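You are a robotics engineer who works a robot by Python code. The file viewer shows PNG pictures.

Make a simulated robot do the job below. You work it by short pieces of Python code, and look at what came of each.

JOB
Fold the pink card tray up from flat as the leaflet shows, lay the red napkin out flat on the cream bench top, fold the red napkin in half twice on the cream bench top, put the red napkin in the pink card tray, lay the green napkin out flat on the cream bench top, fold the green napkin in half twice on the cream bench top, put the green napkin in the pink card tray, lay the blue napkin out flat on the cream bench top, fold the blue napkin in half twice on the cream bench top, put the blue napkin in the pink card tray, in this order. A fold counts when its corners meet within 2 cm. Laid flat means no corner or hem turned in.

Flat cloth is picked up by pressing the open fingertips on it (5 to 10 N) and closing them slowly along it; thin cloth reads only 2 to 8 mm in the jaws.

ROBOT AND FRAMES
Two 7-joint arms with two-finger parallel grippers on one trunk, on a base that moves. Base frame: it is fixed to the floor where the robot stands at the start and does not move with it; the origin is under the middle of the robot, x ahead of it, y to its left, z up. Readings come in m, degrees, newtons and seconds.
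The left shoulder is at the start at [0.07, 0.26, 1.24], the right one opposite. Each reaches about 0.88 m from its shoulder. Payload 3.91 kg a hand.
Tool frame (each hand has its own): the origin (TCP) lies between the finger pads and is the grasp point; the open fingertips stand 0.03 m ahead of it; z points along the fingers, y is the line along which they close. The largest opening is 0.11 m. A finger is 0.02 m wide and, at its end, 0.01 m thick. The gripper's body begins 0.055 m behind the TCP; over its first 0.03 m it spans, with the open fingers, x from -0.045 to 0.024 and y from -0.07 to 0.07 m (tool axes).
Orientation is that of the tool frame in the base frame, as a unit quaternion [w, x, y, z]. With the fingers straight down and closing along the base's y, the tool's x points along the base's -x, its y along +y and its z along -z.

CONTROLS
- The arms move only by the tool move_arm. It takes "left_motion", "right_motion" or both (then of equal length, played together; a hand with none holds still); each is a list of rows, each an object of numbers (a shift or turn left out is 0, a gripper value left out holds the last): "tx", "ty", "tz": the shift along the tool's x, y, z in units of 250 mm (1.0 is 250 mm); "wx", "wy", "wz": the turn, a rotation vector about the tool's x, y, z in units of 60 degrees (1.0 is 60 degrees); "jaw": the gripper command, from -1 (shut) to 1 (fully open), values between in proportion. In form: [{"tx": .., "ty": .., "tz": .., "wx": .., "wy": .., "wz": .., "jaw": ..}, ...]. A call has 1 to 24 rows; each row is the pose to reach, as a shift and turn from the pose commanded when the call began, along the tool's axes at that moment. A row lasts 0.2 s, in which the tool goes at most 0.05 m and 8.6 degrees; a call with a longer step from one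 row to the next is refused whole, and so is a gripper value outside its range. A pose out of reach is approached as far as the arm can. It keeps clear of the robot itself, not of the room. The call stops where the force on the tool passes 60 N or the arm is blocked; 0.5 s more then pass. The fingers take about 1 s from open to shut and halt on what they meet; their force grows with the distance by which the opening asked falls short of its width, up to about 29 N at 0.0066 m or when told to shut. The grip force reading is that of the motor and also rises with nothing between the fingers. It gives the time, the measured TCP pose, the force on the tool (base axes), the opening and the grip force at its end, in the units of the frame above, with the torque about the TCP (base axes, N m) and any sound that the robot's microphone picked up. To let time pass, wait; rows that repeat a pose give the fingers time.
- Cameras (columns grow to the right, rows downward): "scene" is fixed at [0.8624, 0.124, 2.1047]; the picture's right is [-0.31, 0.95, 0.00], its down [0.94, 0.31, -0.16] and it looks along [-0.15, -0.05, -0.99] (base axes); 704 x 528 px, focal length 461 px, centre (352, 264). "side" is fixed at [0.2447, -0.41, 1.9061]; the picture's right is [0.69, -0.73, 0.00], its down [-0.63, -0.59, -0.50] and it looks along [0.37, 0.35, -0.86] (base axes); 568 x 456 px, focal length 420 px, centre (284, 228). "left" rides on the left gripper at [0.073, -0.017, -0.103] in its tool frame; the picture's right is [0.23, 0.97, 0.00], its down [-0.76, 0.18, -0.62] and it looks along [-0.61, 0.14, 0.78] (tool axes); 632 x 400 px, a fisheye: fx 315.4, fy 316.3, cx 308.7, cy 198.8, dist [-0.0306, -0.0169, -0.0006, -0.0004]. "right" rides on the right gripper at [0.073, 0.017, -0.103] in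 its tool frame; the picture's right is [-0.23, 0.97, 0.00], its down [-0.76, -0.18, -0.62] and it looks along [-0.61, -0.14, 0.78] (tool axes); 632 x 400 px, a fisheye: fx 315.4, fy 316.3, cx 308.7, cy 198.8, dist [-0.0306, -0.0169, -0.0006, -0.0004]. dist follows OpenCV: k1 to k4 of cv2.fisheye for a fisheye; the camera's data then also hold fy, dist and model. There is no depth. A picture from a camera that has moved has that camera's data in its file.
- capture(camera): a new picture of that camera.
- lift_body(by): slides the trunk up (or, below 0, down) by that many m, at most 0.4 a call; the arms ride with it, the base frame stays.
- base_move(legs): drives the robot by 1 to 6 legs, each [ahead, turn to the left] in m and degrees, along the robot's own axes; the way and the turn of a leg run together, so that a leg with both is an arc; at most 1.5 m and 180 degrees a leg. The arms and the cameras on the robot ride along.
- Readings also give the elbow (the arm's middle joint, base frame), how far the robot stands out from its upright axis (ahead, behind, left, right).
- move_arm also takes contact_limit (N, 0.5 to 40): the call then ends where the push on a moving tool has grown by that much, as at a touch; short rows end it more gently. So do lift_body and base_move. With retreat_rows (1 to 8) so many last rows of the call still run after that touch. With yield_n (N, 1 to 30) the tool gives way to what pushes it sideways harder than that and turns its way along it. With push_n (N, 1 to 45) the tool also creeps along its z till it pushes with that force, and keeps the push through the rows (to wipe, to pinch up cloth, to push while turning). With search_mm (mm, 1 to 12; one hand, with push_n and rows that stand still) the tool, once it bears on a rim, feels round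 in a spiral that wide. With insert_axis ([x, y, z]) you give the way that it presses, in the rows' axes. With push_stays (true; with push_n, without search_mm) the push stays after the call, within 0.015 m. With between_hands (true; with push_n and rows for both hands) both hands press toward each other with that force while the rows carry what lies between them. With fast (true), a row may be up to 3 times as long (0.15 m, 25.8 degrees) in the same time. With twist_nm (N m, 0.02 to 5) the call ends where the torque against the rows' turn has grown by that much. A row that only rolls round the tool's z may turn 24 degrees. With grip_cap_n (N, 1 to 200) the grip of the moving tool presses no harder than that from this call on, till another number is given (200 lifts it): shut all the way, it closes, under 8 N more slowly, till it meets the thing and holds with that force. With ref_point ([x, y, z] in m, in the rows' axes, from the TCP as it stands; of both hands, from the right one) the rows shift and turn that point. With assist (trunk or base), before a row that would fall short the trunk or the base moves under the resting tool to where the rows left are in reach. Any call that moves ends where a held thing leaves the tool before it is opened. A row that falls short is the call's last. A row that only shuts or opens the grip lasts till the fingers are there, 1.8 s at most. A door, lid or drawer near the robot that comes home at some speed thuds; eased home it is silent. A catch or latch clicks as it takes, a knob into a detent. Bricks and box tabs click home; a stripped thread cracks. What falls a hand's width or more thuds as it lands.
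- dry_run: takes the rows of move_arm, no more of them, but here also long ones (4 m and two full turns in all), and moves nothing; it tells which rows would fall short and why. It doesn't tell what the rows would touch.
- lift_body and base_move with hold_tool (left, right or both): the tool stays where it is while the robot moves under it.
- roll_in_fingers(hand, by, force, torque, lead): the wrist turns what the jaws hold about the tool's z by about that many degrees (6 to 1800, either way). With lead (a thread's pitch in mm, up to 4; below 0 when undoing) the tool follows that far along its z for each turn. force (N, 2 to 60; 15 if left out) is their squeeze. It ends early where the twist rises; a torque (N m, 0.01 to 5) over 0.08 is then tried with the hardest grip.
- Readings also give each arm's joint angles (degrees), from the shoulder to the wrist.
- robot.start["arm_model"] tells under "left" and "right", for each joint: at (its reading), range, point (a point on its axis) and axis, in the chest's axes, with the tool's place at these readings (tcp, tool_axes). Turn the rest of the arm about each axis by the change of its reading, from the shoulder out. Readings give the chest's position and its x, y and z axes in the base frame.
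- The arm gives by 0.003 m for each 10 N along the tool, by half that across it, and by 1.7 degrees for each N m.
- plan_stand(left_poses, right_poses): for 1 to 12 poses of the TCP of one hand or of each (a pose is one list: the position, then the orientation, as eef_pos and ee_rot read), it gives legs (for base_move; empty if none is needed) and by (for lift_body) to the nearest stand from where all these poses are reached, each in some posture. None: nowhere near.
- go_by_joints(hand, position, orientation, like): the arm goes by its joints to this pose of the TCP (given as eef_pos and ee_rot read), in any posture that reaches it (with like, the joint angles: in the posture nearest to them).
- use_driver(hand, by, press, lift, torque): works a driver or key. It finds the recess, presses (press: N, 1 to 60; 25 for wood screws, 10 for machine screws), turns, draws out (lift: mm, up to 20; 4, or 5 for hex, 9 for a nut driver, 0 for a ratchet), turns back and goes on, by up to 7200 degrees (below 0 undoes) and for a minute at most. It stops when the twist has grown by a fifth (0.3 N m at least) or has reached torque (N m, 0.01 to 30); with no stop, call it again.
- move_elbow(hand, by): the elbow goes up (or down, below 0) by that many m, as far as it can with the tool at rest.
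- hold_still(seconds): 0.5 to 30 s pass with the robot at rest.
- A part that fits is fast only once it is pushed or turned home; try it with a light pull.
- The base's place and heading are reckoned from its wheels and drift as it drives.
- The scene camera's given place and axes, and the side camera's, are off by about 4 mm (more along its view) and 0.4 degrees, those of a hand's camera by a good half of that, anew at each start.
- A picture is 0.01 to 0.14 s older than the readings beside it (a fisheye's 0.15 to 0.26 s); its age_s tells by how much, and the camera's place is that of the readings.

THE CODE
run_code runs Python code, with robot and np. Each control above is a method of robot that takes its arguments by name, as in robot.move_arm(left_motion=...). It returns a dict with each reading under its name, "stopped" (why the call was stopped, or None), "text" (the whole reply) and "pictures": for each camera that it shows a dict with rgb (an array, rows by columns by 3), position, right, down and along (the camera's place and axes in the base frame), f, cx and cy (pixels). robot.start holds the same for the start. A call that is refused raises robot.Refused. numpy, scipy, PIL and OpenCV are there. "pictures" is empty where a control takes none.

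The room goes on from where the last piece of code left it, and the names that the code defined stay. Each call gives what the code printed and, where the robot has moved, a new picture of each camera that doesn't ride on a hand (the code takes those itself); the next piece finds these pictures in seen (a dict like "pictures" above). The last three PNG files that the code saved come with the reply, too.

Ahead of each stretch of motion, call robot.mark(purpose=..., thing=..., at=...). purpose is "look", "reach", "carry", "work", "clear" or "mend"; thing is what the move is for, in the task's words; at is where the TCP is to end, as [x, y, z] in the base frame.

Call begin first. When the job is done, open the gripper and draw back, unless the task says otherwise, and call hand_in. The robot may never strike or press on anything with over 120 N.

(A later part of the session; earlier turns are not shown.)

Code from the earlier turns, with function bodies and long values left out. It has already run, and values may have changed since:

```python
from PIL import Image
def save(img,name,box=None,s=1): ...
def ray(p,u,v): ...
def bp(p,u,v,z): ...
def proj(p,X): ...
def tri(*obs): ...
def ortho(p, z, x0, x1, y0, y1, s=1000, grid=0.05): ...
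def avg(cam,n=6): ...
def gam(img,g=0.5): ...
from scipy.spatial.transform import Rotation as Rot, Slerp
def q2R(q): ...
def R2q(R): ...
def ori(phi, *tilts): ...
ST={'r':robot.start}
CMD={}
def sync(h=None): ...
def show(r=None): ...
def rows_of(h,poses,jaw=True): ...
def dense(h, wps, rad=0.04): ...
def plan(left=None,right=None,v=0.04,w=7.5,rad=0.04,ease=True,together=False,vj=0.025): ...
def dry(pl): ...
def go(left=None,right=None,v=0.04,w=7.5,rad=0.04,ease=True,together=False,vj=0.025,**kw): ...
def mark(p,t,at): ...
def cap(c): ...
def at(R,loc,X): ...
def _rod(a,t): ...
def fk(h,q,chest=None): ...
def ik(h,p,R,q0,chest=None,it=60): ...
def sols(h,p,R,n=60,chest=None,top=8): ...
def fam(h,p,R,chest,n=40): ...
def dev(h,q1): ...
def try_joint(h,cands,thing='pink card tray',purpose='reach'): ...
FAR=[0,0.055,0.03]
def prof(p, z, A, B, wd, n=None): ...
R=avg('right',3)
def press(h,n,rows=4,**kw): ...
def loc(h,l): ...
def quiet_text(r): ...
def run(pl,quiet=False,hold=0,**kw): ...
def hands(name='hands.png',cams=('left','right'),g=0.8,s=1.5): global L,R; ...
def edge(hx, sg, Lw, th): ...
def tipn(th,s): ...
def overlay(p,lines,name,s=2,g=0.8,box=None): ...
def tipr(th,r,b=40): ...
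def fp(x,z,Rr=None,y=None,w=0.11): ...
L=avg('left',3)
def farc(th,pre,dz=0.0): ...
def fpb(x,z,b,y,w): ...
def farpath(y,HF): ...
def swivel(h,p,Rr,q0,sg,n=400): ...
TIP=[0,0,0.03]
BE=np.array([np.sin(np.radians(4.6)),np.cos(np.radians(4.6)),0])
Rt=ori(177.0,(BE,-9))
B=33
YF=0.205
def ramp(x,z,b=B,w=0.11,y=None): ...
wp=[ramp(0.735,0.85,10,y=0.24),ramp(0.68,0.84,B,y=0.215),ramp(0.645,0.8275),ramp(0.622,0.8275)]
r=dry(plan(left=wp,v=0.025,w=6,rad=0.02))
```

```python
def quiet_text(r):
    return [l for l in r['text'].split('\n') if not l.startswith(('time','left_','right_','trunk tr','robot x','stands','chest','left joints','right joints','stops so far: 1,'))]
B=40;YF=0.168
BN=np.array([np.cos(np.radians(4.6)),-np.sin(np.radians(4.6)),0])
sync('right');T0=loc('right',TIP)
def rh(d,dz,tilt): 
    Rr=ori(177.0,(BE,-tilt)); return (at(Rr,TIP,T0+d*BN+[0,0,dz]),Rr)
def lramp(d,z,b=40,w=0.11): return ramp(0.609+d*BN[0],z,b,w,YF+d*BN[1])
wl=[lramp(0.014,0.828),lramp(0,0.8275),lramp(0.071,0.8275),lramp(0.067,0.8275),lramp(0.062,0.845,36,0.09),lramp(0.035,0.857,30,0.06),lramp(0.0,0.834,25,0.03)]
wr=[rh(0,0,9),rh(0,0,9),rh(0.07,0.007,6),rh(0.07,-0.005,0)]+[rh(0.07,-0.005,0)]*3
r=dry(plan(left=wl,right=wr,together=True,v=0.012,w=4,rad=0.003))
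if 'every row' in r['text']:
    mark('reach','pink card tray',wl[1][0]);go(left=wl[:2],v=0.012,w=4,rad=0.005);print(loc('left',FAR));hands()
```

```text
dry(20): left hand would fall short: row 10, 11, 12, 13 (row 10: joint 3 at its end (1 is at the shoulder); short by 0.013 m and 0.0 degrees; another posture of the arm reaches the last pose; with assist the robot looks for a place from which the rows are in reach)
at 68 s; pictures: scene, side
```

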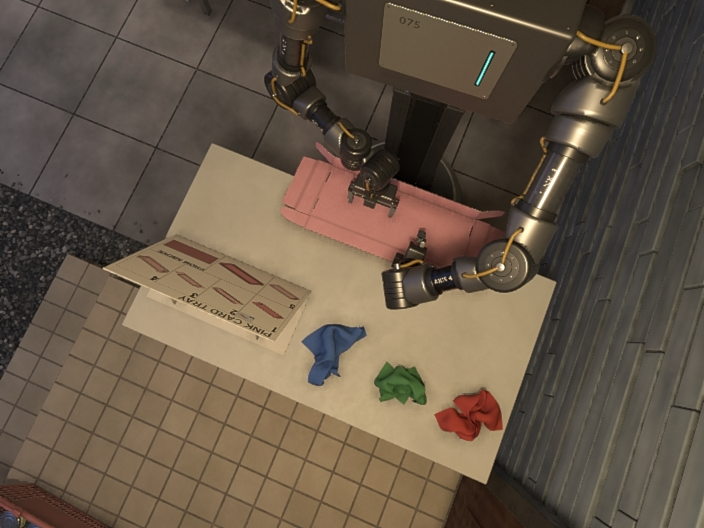

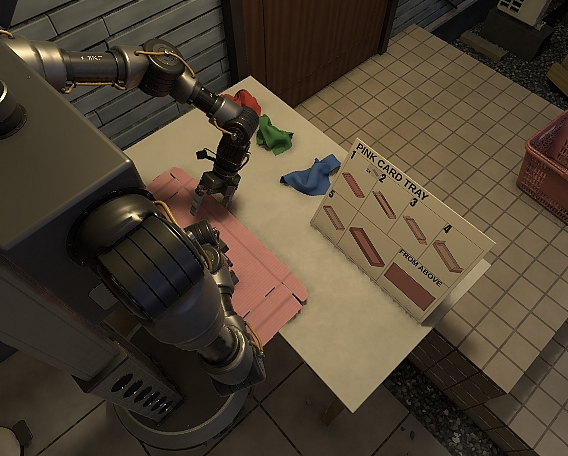

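```python
for YF,b,dd in [(0.175,38,0.07),(0.18,37,0.07),(0.175,36,0.07),(0.168,35,0.07),(0.185,38,0.066),(0.19,38,0.07)]:
    wl=[lramp(0.014,0.828,b),lramp(0,0.8275,b),lramp(dd+.001,0.8275,b),lramp(dd-.003,0.8275,b),lramp(dd-.008,0.845,33,0.10),lramp(dd-.035,0.857,28,0.07),lramp(dd-.07,0.834,22,0.04)]
    wr=[rh(0,0,9),rh(0,0,9),rh(dd,0.007,6),rh(dd,-0.005,0)]+[rh(dd,-0.005,0)]*3
    print(YF,b,dd,end=' ');r=dry(plan(left=wl,right=wr,together=True,v=0.012,w=4,rad=0.003))
```

```text
0.175 38 0.07 dry(19): left hand would fall short: row 10, 11, 12 (row 10: joint 3 at its end (1 is at the shoulder); short by 0.011 m and 0.0 degrees; another posture of the arm reaches the last pose; with assist the robot looks for a place from which the rows are in reach)
0.18 37 0.07 dry(19): left hand would fall short: row 10, 11 (row 10: joint 3 at its end (1 is at the shoulder); short by 0.004 m and 0.0 degrees; another posture of the arm reaches the last pose; with assist the robot looks for a place from which the rows are in reach)
0.175 36 0.07 dry(19): every row is in reach
0.168 35 0.07 dry(20): every row is in reach
0.185 38 0.066 dry(18): left hand would fall short: row 9, 10 (row 9: joint 3 at its end (1 is at the shoulder); short by 0.003 m and 0.0 degrees; another posture of the arm reaches the last pose; with assist the robot looks for a place from which the rows are in reach)
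0.19 38 0.07 dry(18): left hand would fall short: row 9, 10 (row 9: joint 3 at its end (1 is at the shoulder); short by 0.006 m and 0.0 degrees; another posture of the arm reaches the last pose; with assist the robot looks for a place from which the rows are in reach)
at 68 s; pictures: scene, side
```

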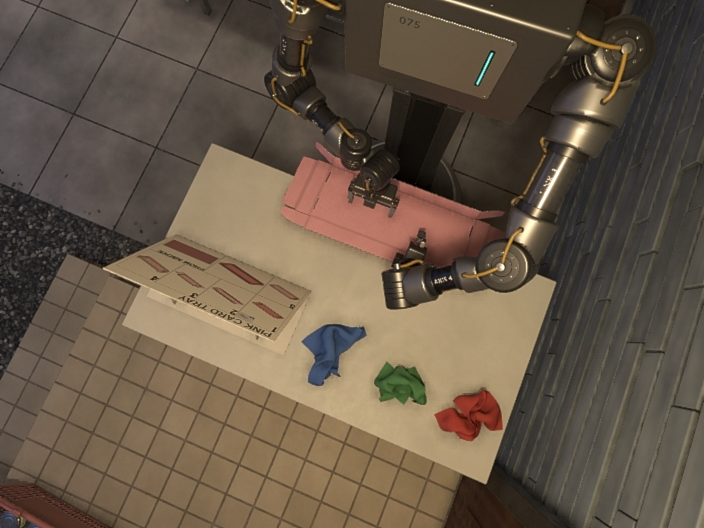

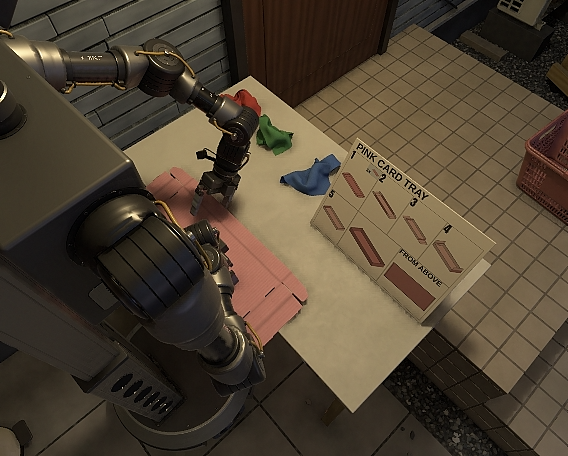

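```python
YF=0.168;B=35
wl=[lramp(0.014,0.8275,B),lramp(0.001,0.8268,B)]
mark('reach','pink card tray',wl[1][0]);go(left=wl,v=0.012,w=4,rad=0.005,hold=2);print(loc('left',FAR),loc('right',TIP),ST['r']['left_mean force'],ST['r']['right_mean force']);hands()
```

```text
t 69.4 stopped None {}
left [0.5835 0.171  0.8809] z [-0.571  0.044 -0.82 ] phi 85.6 F [1.1, 0.5, 1.1] w 0.1101 g 0.1 
    q [64.5, -4.3, -118.2, 58.4, -71.5, 22.0, 60.9] el [0.6324, 0.3182, 1.2479]
right [0.4785 0.0576 0.8535] z [ 0.155 -0.014 -0.988] phi 177.3 F [1.6, 0.8, 8.4] w 0.1098 g 0.1 
    q [1.2, 15.8, -62.6, 107.4, -4.1, -90.3, 69.5] el [0.3079, -0.2171, 1.0495]
[0.6113 0.1688 0.8248] [0.4832 0.0572 0.8239] [0.61, 0.17, 1.65] [1.43, 0.09, 8.9]
at 69 s; pictures: scene, side, hands.png
```

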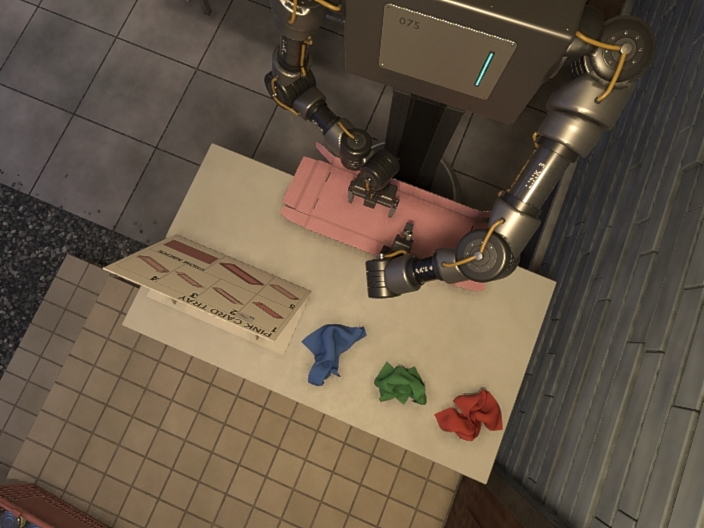

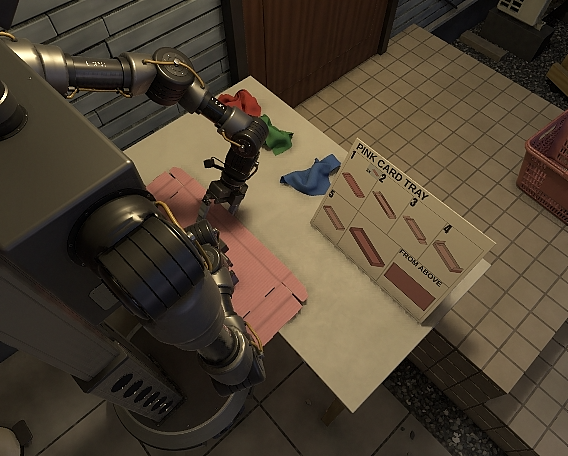

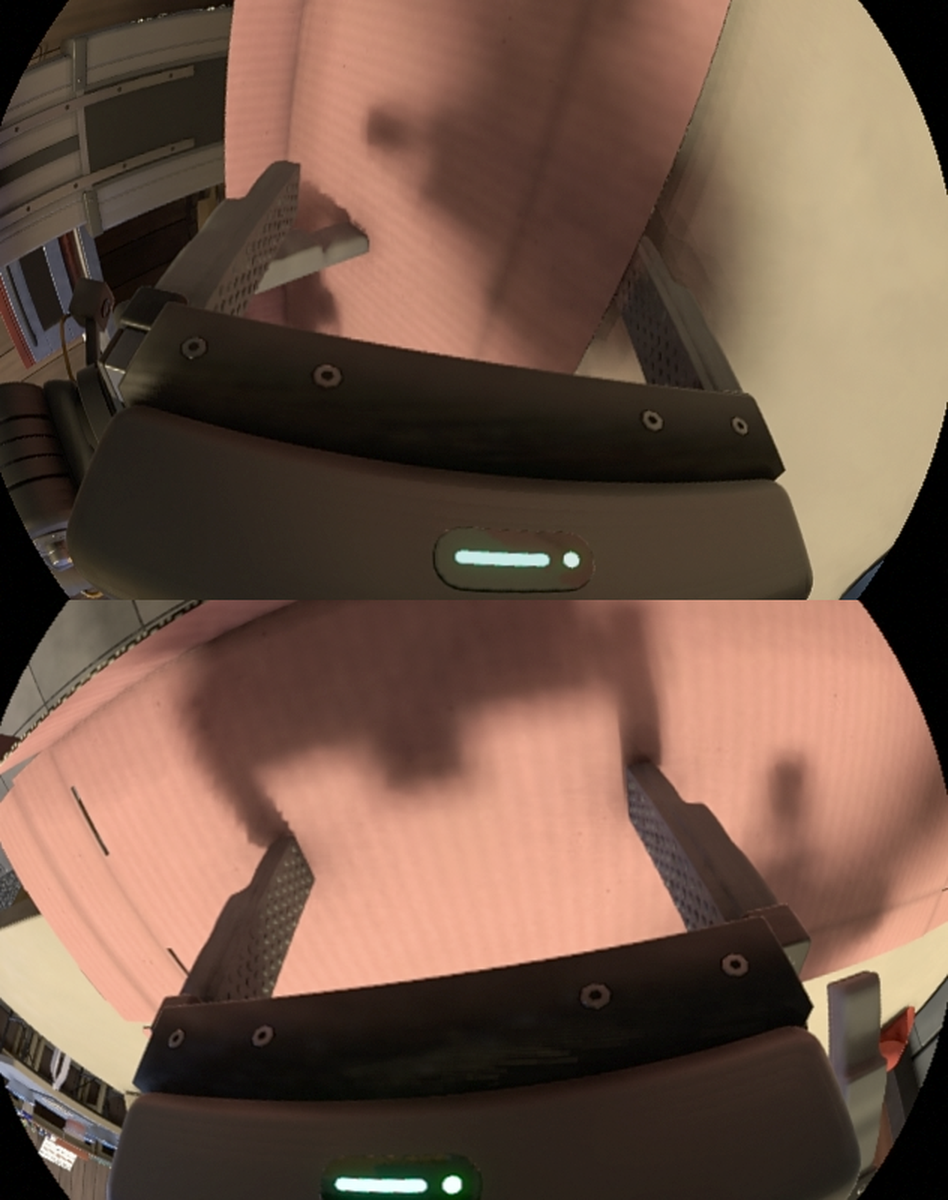

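```python
for z in [0.836,0.84,0.844]:
    print(z,bp(L,644/1.5,235/1.5,z),bp(L,590/1.5,345/1.5,z),'| R',bp(R,815/1.5,377/1.5,z),bp(R,930/1.5,335/1.5,z))
    print('   pad x at z',loc('left',FAR)[0]+(z-0.002-loc('left',FAR)[2])*np.tan(np.radians(35)))
save(gam(L['rgb'],0.55),'h.png',(360,100,500,240),7)
```

```text
0.836 [0.6196 0.1824 0.836 ] [0.6166 0.1343 0.836 ] | R [0.6346 0.234  0.836 ] [0.6502 0.377  0.836 ]
   pad x at z 0.6177693054589997
0.84 [0.62  0.184 0.84 ] [0.6172 0.1373 0.84  ] | R [0.6254 0.2282 0.84  ] [0.6405 0.3658 0.84  ]
   pad x at z 0.6205701356118385
0.844 [0.6204 0.1856 0.844 ] [0.6177 0.1402 0.844 ] | R [0.6162 0.2223 0.844 ] [0.6307 0.3546 0.844 ]
   pad x at z 0.6233709657646773
at 69 s; pictures: h.png
```

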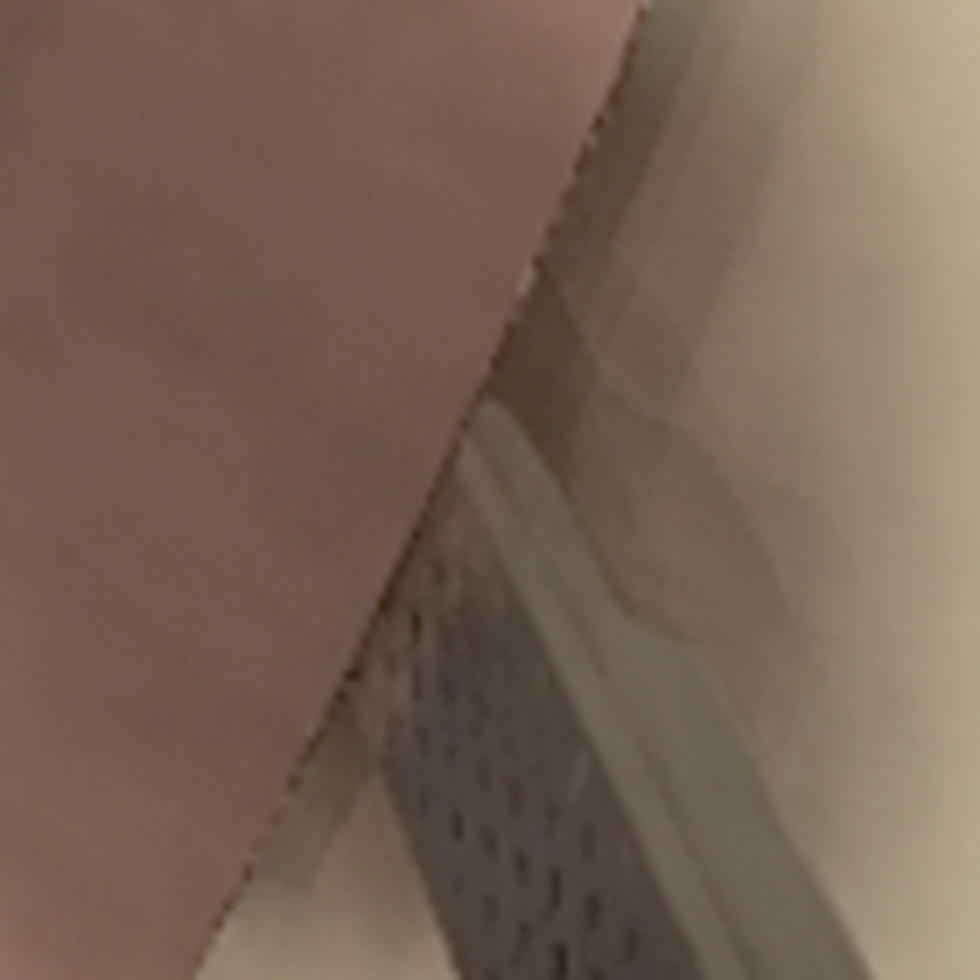

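```python
sync('right');T0=loc('right',TIP);Rr0=CMD['right'][1]
def rh(d,dz,tilt,roll=-0.5):
    Rr=Rot.from_rotvec(np.radians(roll)*BN)*Rot.from_rotvec(np.radians(9-tilt)*BE)*Rr0; return (at(Rr,TIP,T0+d*BN+[0,0,dz]),Rr)
wl=[lramp(0.009,0.8288,B),lramp(0.034,0.8288,B)]
wr=[rh(0.01,0.0012,8.6),rh(0.035,0.004,7.3)]
mark('work','pink card tray',wr[-1][0]);go(left=wl,right=wr,together=True,v=0.008,w=4,rad=0.005,hold=1)
print(loc('left',FAR),loc('right',TIP));hands()
```

```text
t 71.4 stopped None {}
left [0.6165 0.1679 0.8827] z [-0.572  0.044 -0.819] phi 85.7 F [1.8, 0.5, -1.9] w 0.1101 g 0.0 
    q [65.2, -9.7, -123.8, 44.9, -72.5, 30.8, 53.3] el [0.622, 0.2821, 1.2525]
right [0.5131 0.0545 0.8561] z [ 0.12  -0.011 -0.993] phi 177.4 F [-2.9, -1.0, 7.6] w 0.1096 g 0.1 
    q [-1.6, 10.5, -50.3, 104.8, -6.1, -91.7, 58.8] el [0.2986, -0.1857, 1.0413]
[0.6443 0.1659 0.8266] [0.5167 0.0542 0.8263]
at 71 s; pictures: scene, side, hands.png
```

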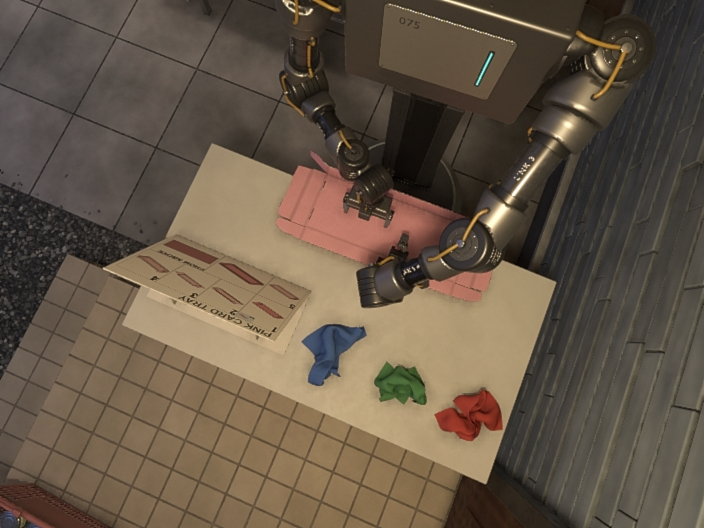

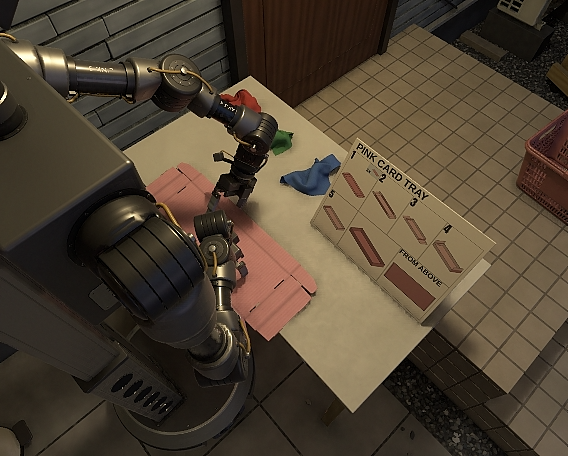

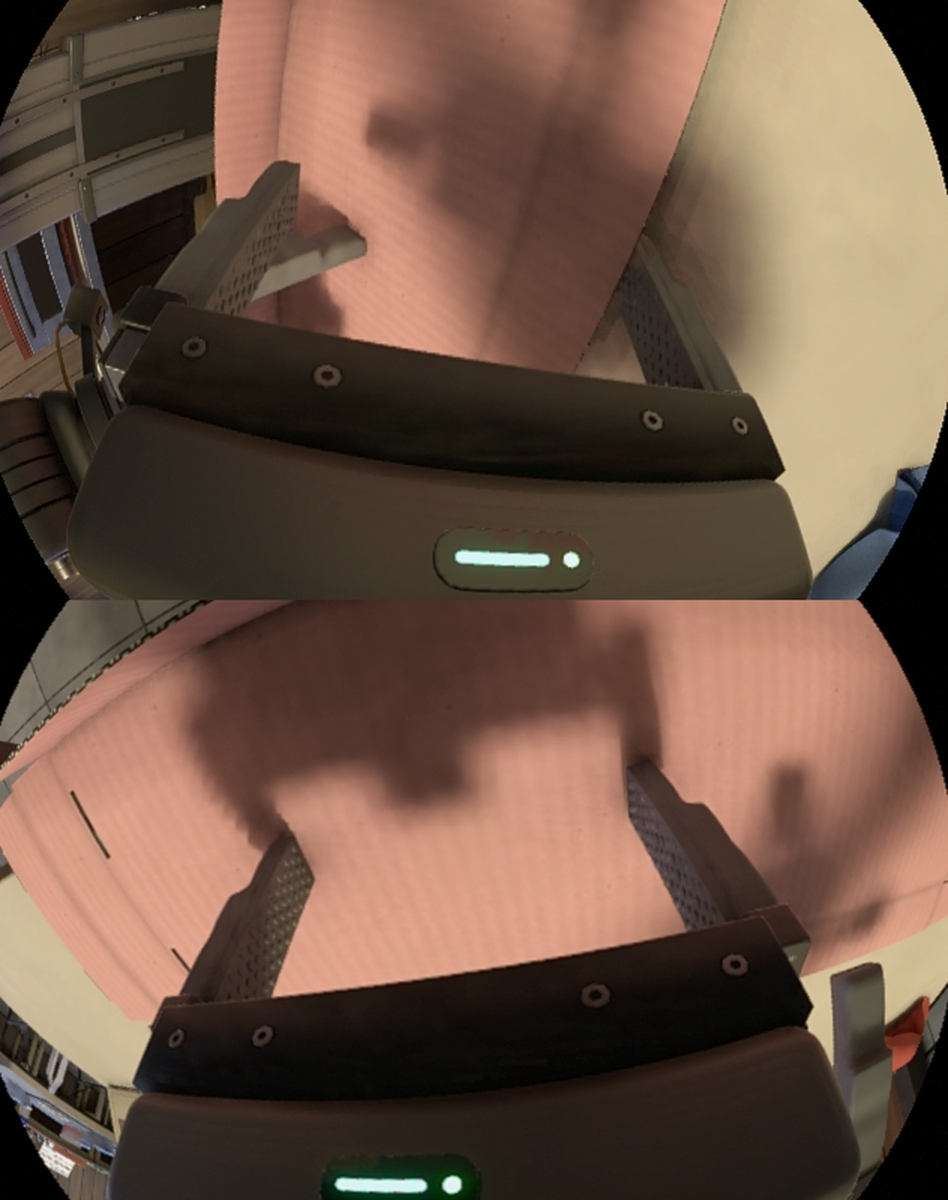

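```python
wl=[lramp(0.069,0.8292,B)];wr=[rh(0.07,0.0062,6)]
mark('work','pink card tray',wr[-1][0]);go(left=wl,right=wr,together=True,v=0.008,w=4,rad=0.005,hold=1)
print(loc('left',FAR),loc('right',TIP))
if ST['r']['left_contact_force'][2]<-1.2 and not ST['r']['stopped']:
    wl=[lramp(0.0675,0.8305,B)];wr=[rh(0.07,-0.007,0.5)]
    mark('work','pink card tray',wr[-1][0]);go(left=wl,right=wr,together=True,v=0.003,w=1.5,rad=0.005,hold=2)
    print(loc('left',FAR),loc('right',TIP))
hands()
```

```text
t 73.2 stopped None {}
left [0.65   0.1649 0.8836] z [-0.573  0.044 -0.818] phi 85.6 F [1.2, 0.8, -1.9] w 0.1101 g 0.0 
    q [65.1, -17.9, -144.0, 30.1, -65.8, 52.1, 51.8] el [0.6068, 0.2403, 1.252]
right [0.5499 0.0517 0.8554] z [ 0.106 -0.009 -0.994] phi 177.3 F [-3.6, 0.3, 3.8] w 0.1101 g 0.0 
    q [-0.9, 6.5, -42.8, 101.2, -7.4, -92.1, 52.4] el [0.3064, -0.1641, 1.0428]
[0.6777 0.1627 0.8274] [0.5531 0.0514 0.8256]
t 75.1 stopped None {}
left [0.6481 0.166  0.8842] z [-0.572  0.044 -0.819] phi 85.8 F [3.9, 0.3, -6.2] w 0.1101 g 0.4 
    q [65.2, -17.7, -142.9, 30.6, -66.5, 51.1, 51.6] el [0.6085, 0.2421, 1.2526]
right [0.552  0.0501 0.8524] z [ 0.006 -0.002 -1.   ] phi 177.3 F [-4.1, -3.1, 29.2] w 0.1101 g 0.0 
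    q [-2.2, 0.8, -34.2, 97.6, -9.1, -95.2, 45.0] el [0.3013, -0.1247, 1.0443]
[0.6759 0.1641 0.8281] [0.5522 0.05   0.8224]
at 75 s; pictures: scene, side, hands.png
```

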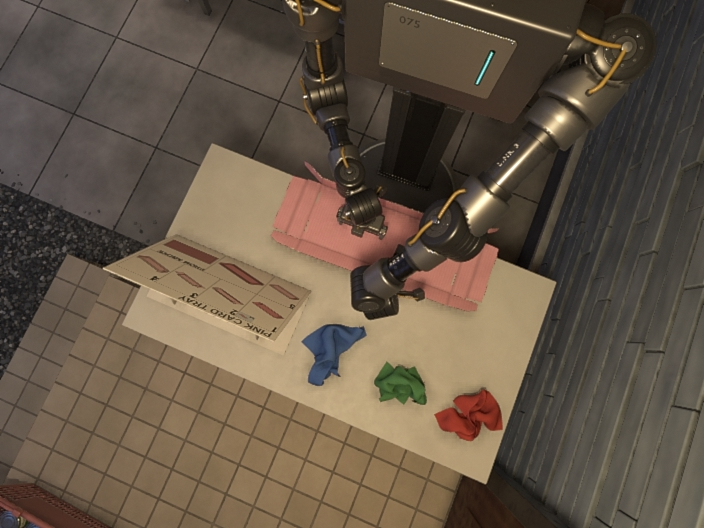

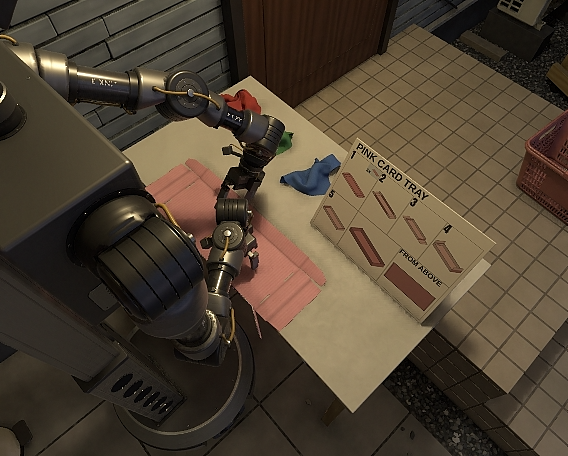

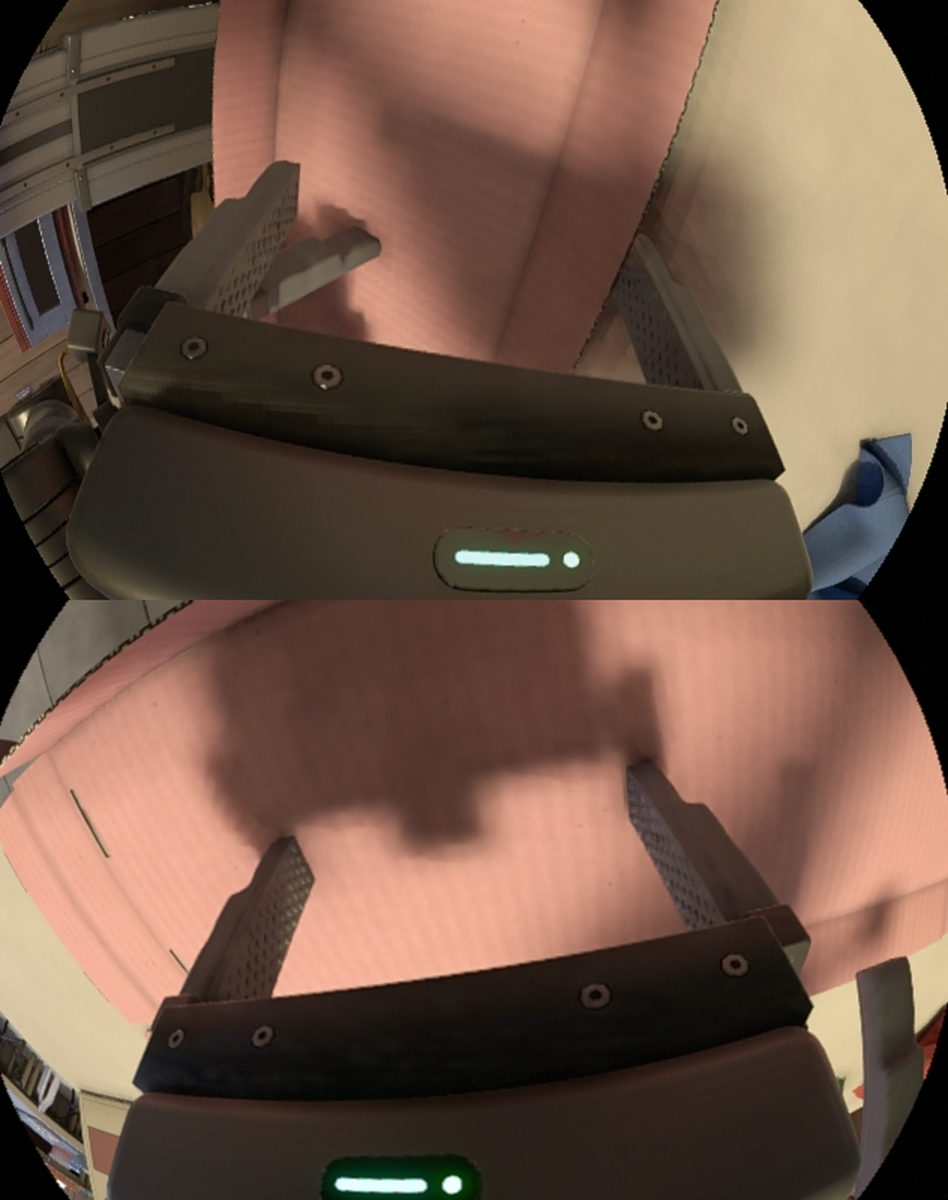

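```python
ZC=0.822
for uv in [(600,10),(560,150),(500,350)]: print('far crease',bp(L,uv[0]/1.5,uv[1]/1.5,ZC))
for uv in [(287,20),(276,150)]: print('near crease',bp(L,uv[0]/1.5,uv[1]/1.5,ZC))
def wall_angle(p,u,v,H,dirv,inward,Lw=0.042):
    # angle of a flap (from flat outward) whose free edge is seen at pixel u,v; H point on hinge, dirv along the hinge
    o,d=ray(p,u,v); best=[]
    for th in np.arange(0,180,0.5):
        t=np.radians(th); E=H-inward*Lw*np.cos(t)+np.array([0,0,Lw*np.sin(t)])
        n=np.cross(d,dirv); best.append((E-o)@n/np.linalg.norm(n))
    b=np.array(best); return (np.where(np.diff(np.sign(b))!=0)[0]*0.5).tolist()
Hn=bp(L,276/1.5,150/1.5,ZC)
print(wall_angle(L,213/1.5,120/1.5,Hn,BE,BN),wall_angle(R,100/1.5,35/1.5,Hn,BE,BN))
print(bp(R,130/1.5,82/1.5,ZC),bp(R,60/1.5,135/1.5,ZC))
print(wall_angle(R,100/1.5,35/1.5,bp(R,130/1.5,82/1.5,ZC),BE,BN))
```

```text
far crease [0.6459 0.2444 0.822 ]
far crease [0.6439 0.1904 0.822 ]
far crease [0.6422 0.0929 0.822 ]
near crease [0.4776 0.2193 0.822 ]
near crease [0.4741 0.1396 0.822 ]
[42.5, 82.5] [74.5]
[ 0.4628 -0.0398  0.822 ] [ 0.4602 -0.0877  0.822 ]
[69.5]
at 75 s; pictures: none, as the robot has not moved
```

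```python
HF=0.6435;YF=0.164
def ftip(th,r,b):
    e=edge(HF,1,r,th); return ramp(e[0],e[1]+0.001,b,0.11,YF-(e[0]-HF)*0.08)
wp=[ramp(0.6675,0.8405,34,0.11,0.163),ftip(60,0.030,32),ftip(77,0.033,30),ftip(97,0.034,28),ftip(117,0.034,26),ftip(135,0.035,24)]
wp2=[ftip(150,0.036,22),ftip(167,0.037,20)]
back=[ftip(140,0.036,20),ftip(110,0.036,20),ftip(85,0.037,20)]
r=dry(plan(left=wp+wp2+back,v=0.01,rad=0.004))
if 'every row' in r['text']:
    mark('work','pink card tray',wp2[-1][0])
    go(left=wp,v=0.01,rad=0.004)
    if not ST['r']['stopped']:
        go(left=wp2,v=0.004,rad=0.004,contact_limit=14)
    print(loc('left',FAR));hands()
```

```text
dry(17): every row is in reach
t 77.6 stopped None {}
left [0.5847 0.1691 0.8991] z [-0.398  0.026 -0.917] phi 85.7 F [6.2, -0.5, 1.2] w 0.1101 g 0.2 
    q [66.7, 2.5, -112.4, 77.3, -69.3, 4.8, 72.5] el [0.643, 0.3616, 1.2595]
right [0.552  0.0502 0.8524] z [ 0.006 -0.    -1.   ] phi 177.3 F [-6.5, -4.2, 28.3] w 0.1101 g 0.2 
    q [-2.2, 0.7, -34.1, 98.2, -9.1, -95.8, 44.8] el [0.2991, -0.128, 1.0453]
  >> stopped in row 8 (left hand): the force on the tool changed by as much as was asked; the commanded pose now lies on the row's line, as far along as the tool got
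t 79.7 stopped stopped in row 8 (left hand): the force on the tool changed by as much as was asked; the commanded pose now lies on the row's line, as far along as the tool got {}
left [0.5747 0.1701 0.8894] z [-0.322  0.016 -0.947] phi 85.8 F [1.8, -0.6, 3.6] w 0.1101 g 0.1 
    q [65.4, 4.0, -112.4, 82.8, -67.3, -2.9, 76.2] el [0.6377, 0.3714, 1.2522]
right [0.5539 0.0526 0.8523] z [ 0.004 -0.    -1.   ] phi 177.5 F [-0.2, 0.7, 1.1] w 0.1101 g 0.0 
    q [-2.3, 0.6, -34.0, 98.4, -9.1, -96.0, 44.6] el [0.2991, -0.128, 1.0453]
[0.617  0.1666 0.8433]
at 80 s; pictures: scene, side, hands.png
```

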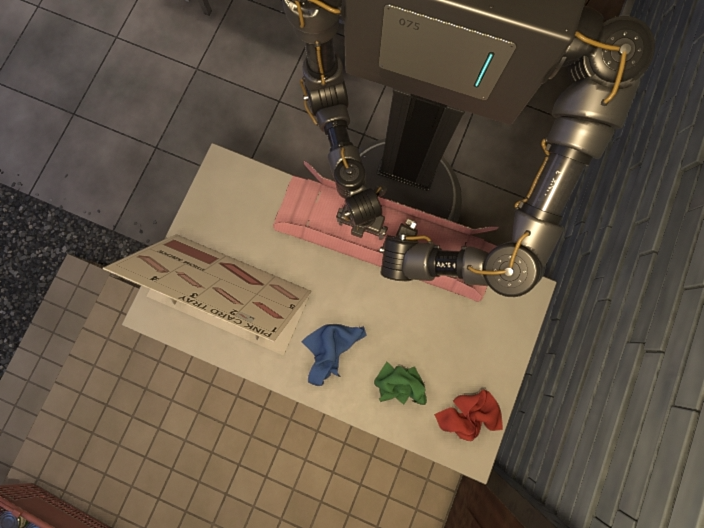

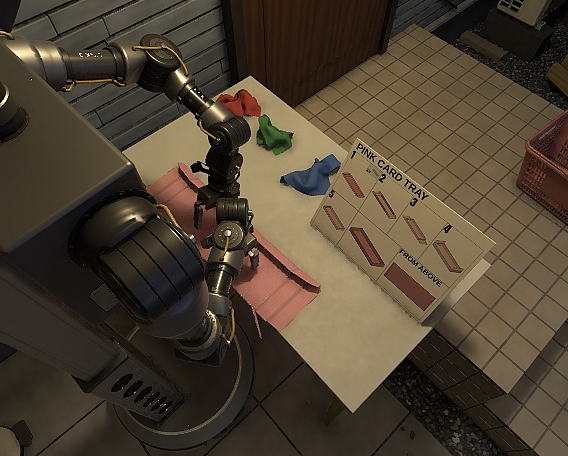

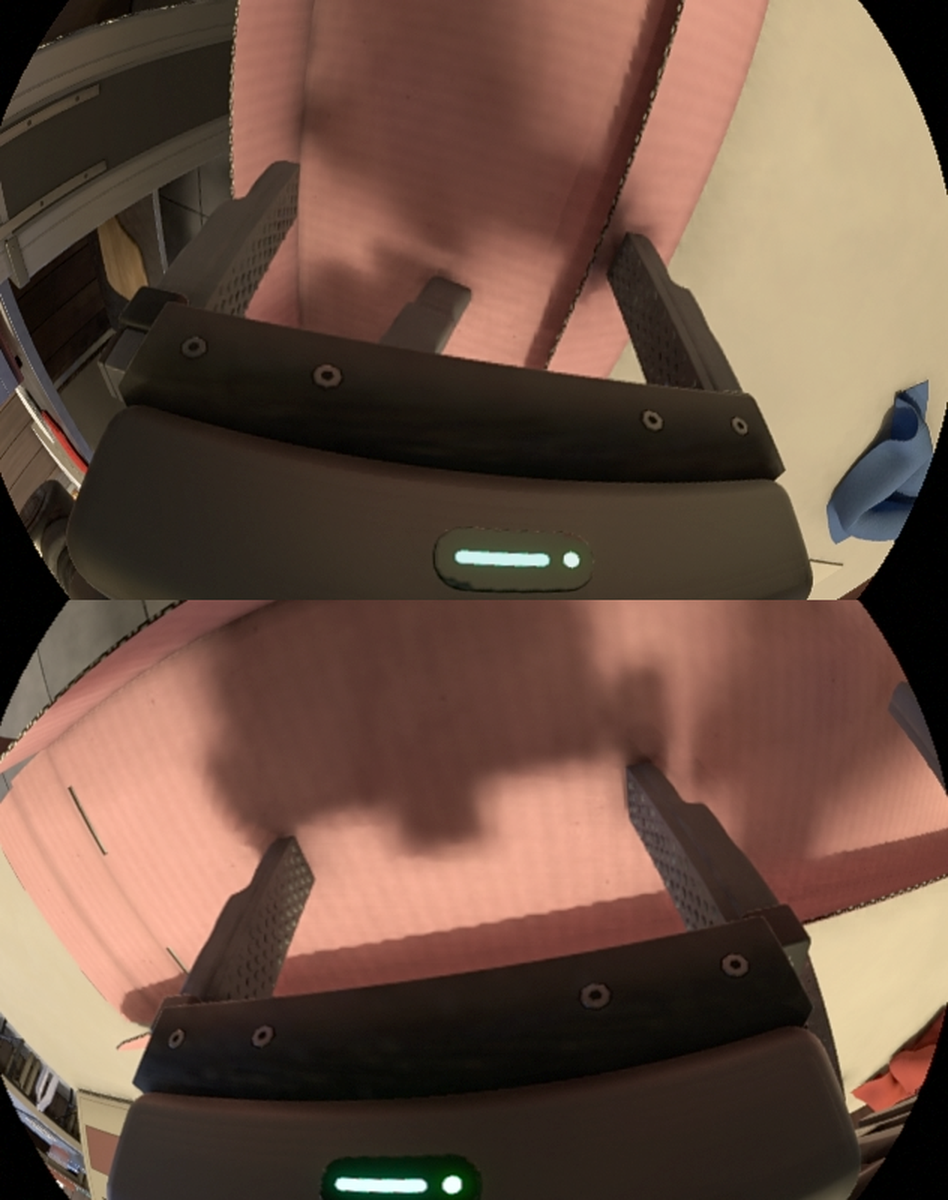

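```python
sync()
mark('work','pink card tray',CMD['right'][0]);press('right',15,rows=3,push_stays=True)
wp=[ftip(120,0.036,18),ftip(95,0.038,16),ramp(0.658,0.875,12,0.11,0.175)]
mark('clear','pink card tray',wp[-1][0]);go(left=wp,v=0.014,rad=0.006)
hands()
S=avg('scene');D=avg('side')
save(S['rgb'],'tray.png',(255,140,520,330),5)
save(D['rgb'],'tray2.png',(130,140,350,350),5)
```

```text
>> stops so far: 1, the hardest at 84 N
t 82.2 stopped None {}
left [0.6101 0.179  0.9137] z [-0.236  0.025 -0.971] phi 85.3 F [0.7, 0.9, 0.1] w 0.1101 g 0.1 
    q [69.2, 5.6, -111.4, 85.4, -68.6, -5.5, 76.6] el [0.6468, 0.3819, 1.2739]
right [0.5542 0.0521 0.8522] z [ 0.008 -0.    -1.   ] phi 177.5 F [-1.0, -1.6, 14.0] w 0.1101 g 0.2 
    q [-2.2, 0.7, -34.1, 98.2, -9.0, -95.7, 44.7] el [0.3022, -0.1285, 1.0371]
at 82 s; pictures: scene, side, hands.png, tray.png, tray2.png
```

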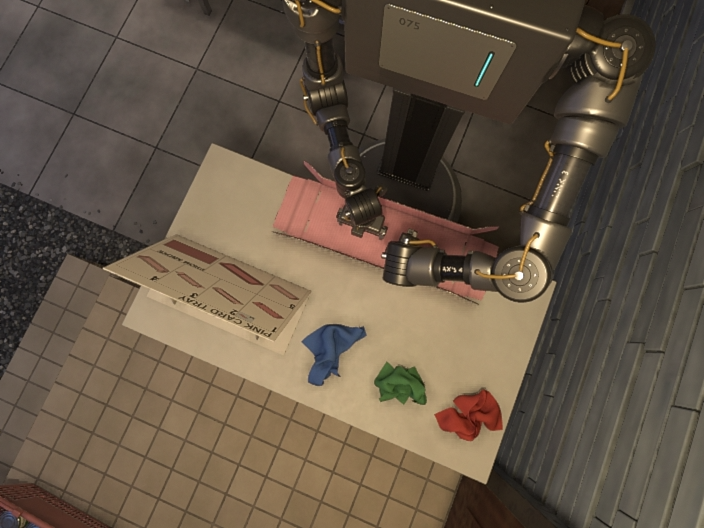

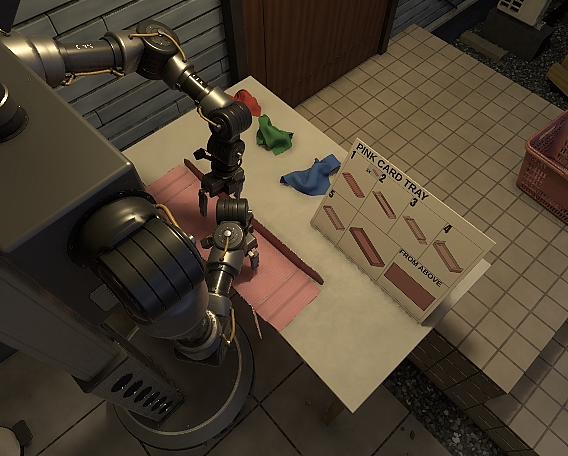

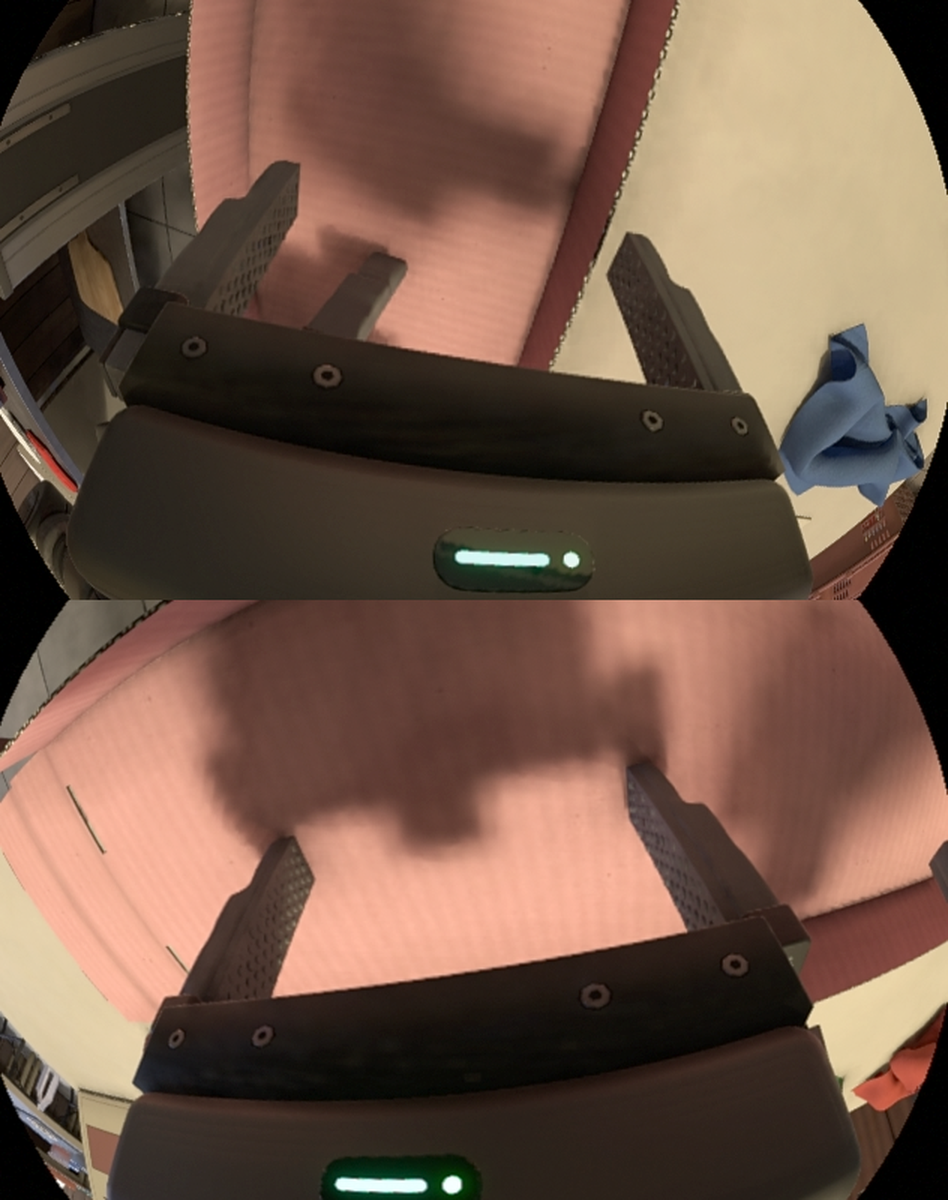

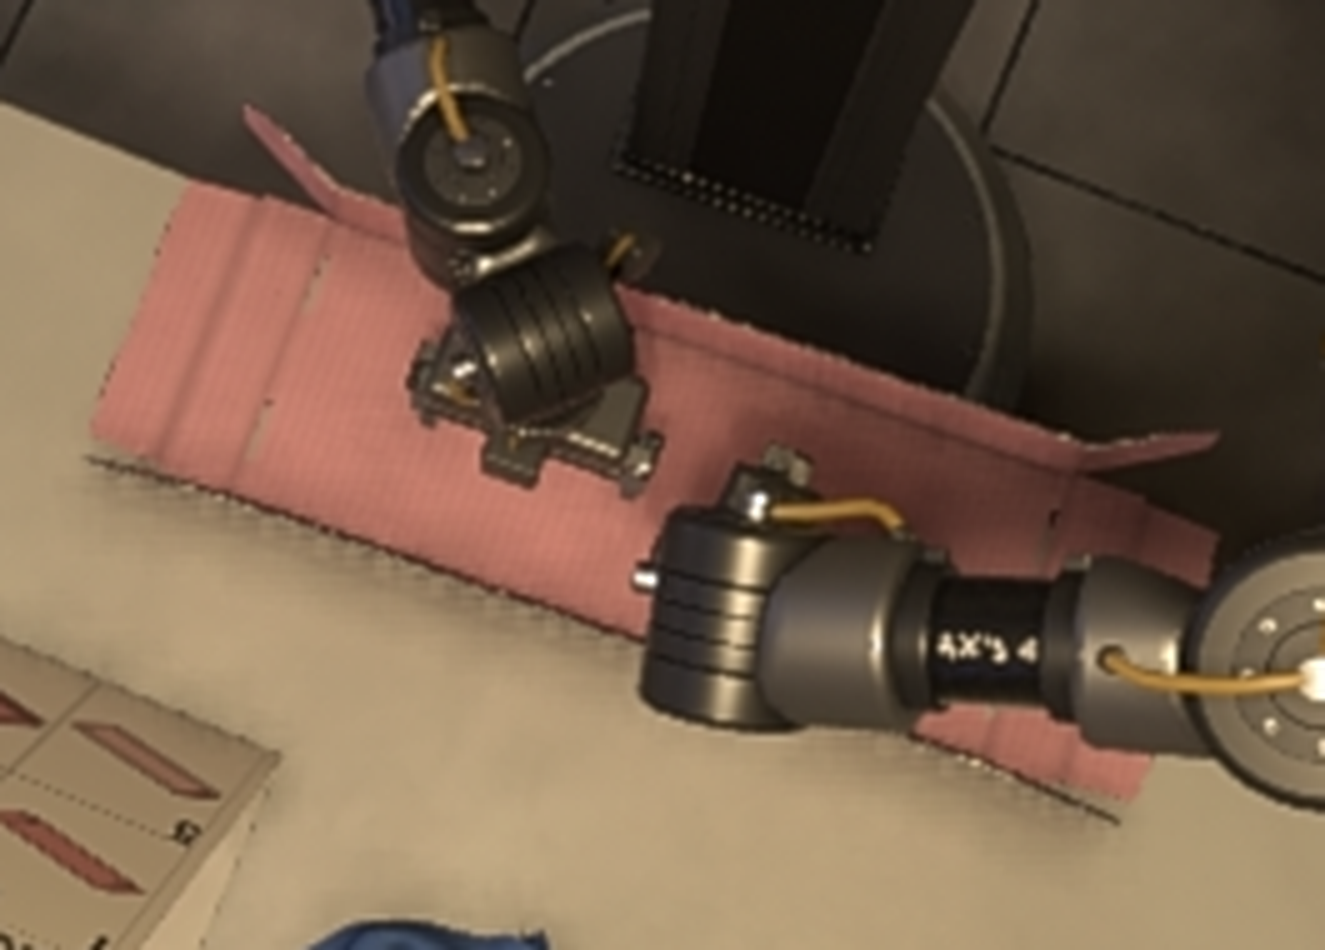

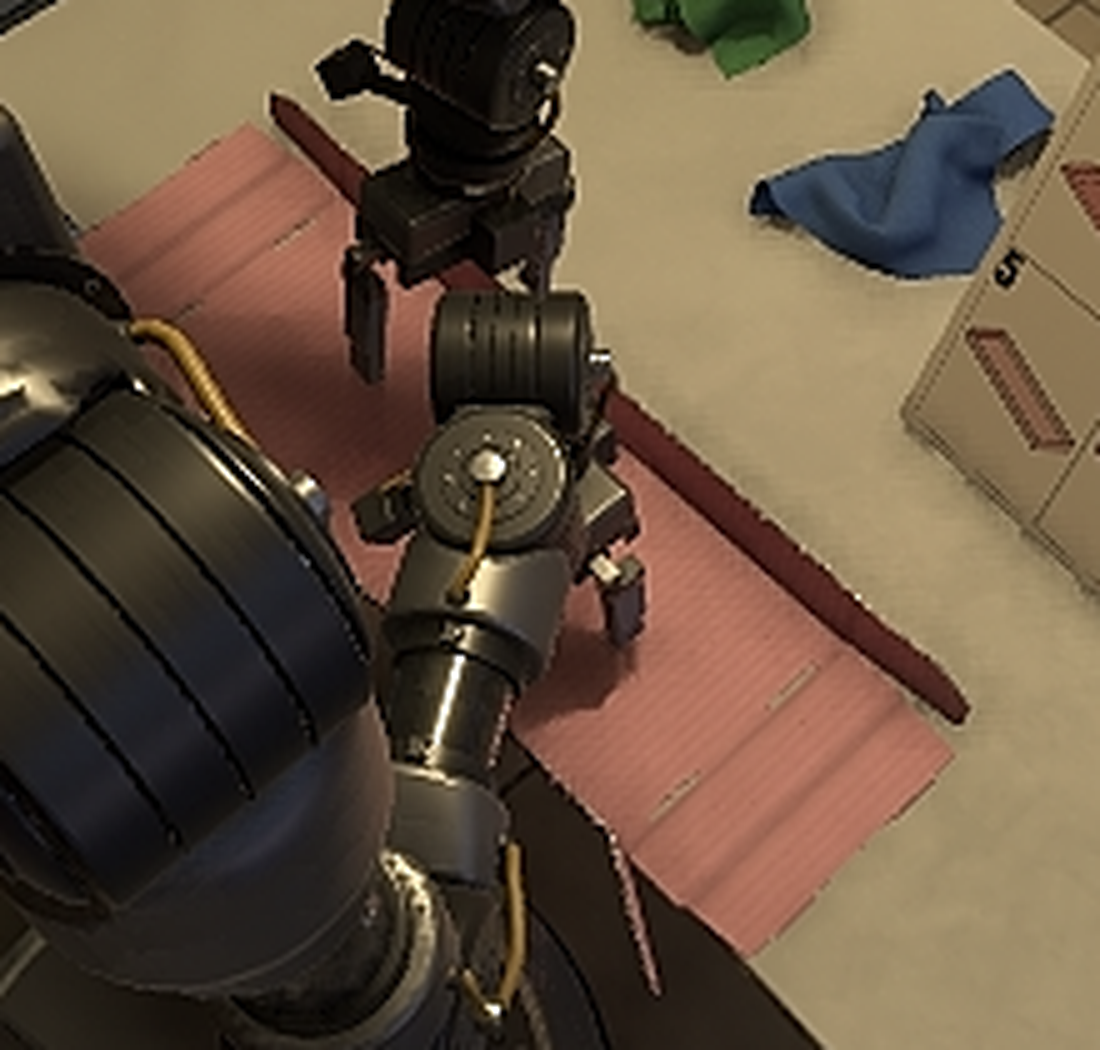

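```python
sync('right');p=CMD['right'][0]+0.05*BN
mark('carry','pink card tray',p);go(right=[(p,)],v=0.016,push_n=14,push_stays=True,quiet=True)
Rv=ori(-4.6)
wp=[([0.70,0.30,0.93],ori(45),0.05),([0.755,0.405,0.905],Rv,0.0)]
r=dry(plan(left=wp))
if 'every row' in r['text']:
    mark('reach','pink card tray',wp[-1][0]);go(left=wp)
    hands()
    a=ortho(L,0.8215,0.44,0.78,-0.25,0.5,1600);b=ortho(R,0.8215,0.44,0.78,-0.25,0.5,1600)
    Image.fromarray(np.vstack([np.array(a),np.array(b)])).save('o2.png')
```

```text
dry(14): every row is in reach
t 87.6 stopped None {}
left [0.7548 0.4045 0.9   ] z [-0.026  0.009 -1.   ] phi -4.8 F [0.4, 0.4, -0.1] w 0.0 g 20.7 
    q [76.8, 26.7, -124.6, 74.3, -49.4, -0.4, -42.9] el [0.6349, 0.5197, 1.3239]
right [0.6012 0.048  0.8521] z [ 0.004 -0.    -1.   ] phi 177.5 F [-5.4, 1.2, 14.0] w 0.11 g 0.2 
    q [2.9, -2.5, -29.1, 91.5, -9.6, -95.1, 40.4] el [0.3388, -0.1113, 1.0448]
at 88 s; pictures: scene, side, hands.png, o2.png
```

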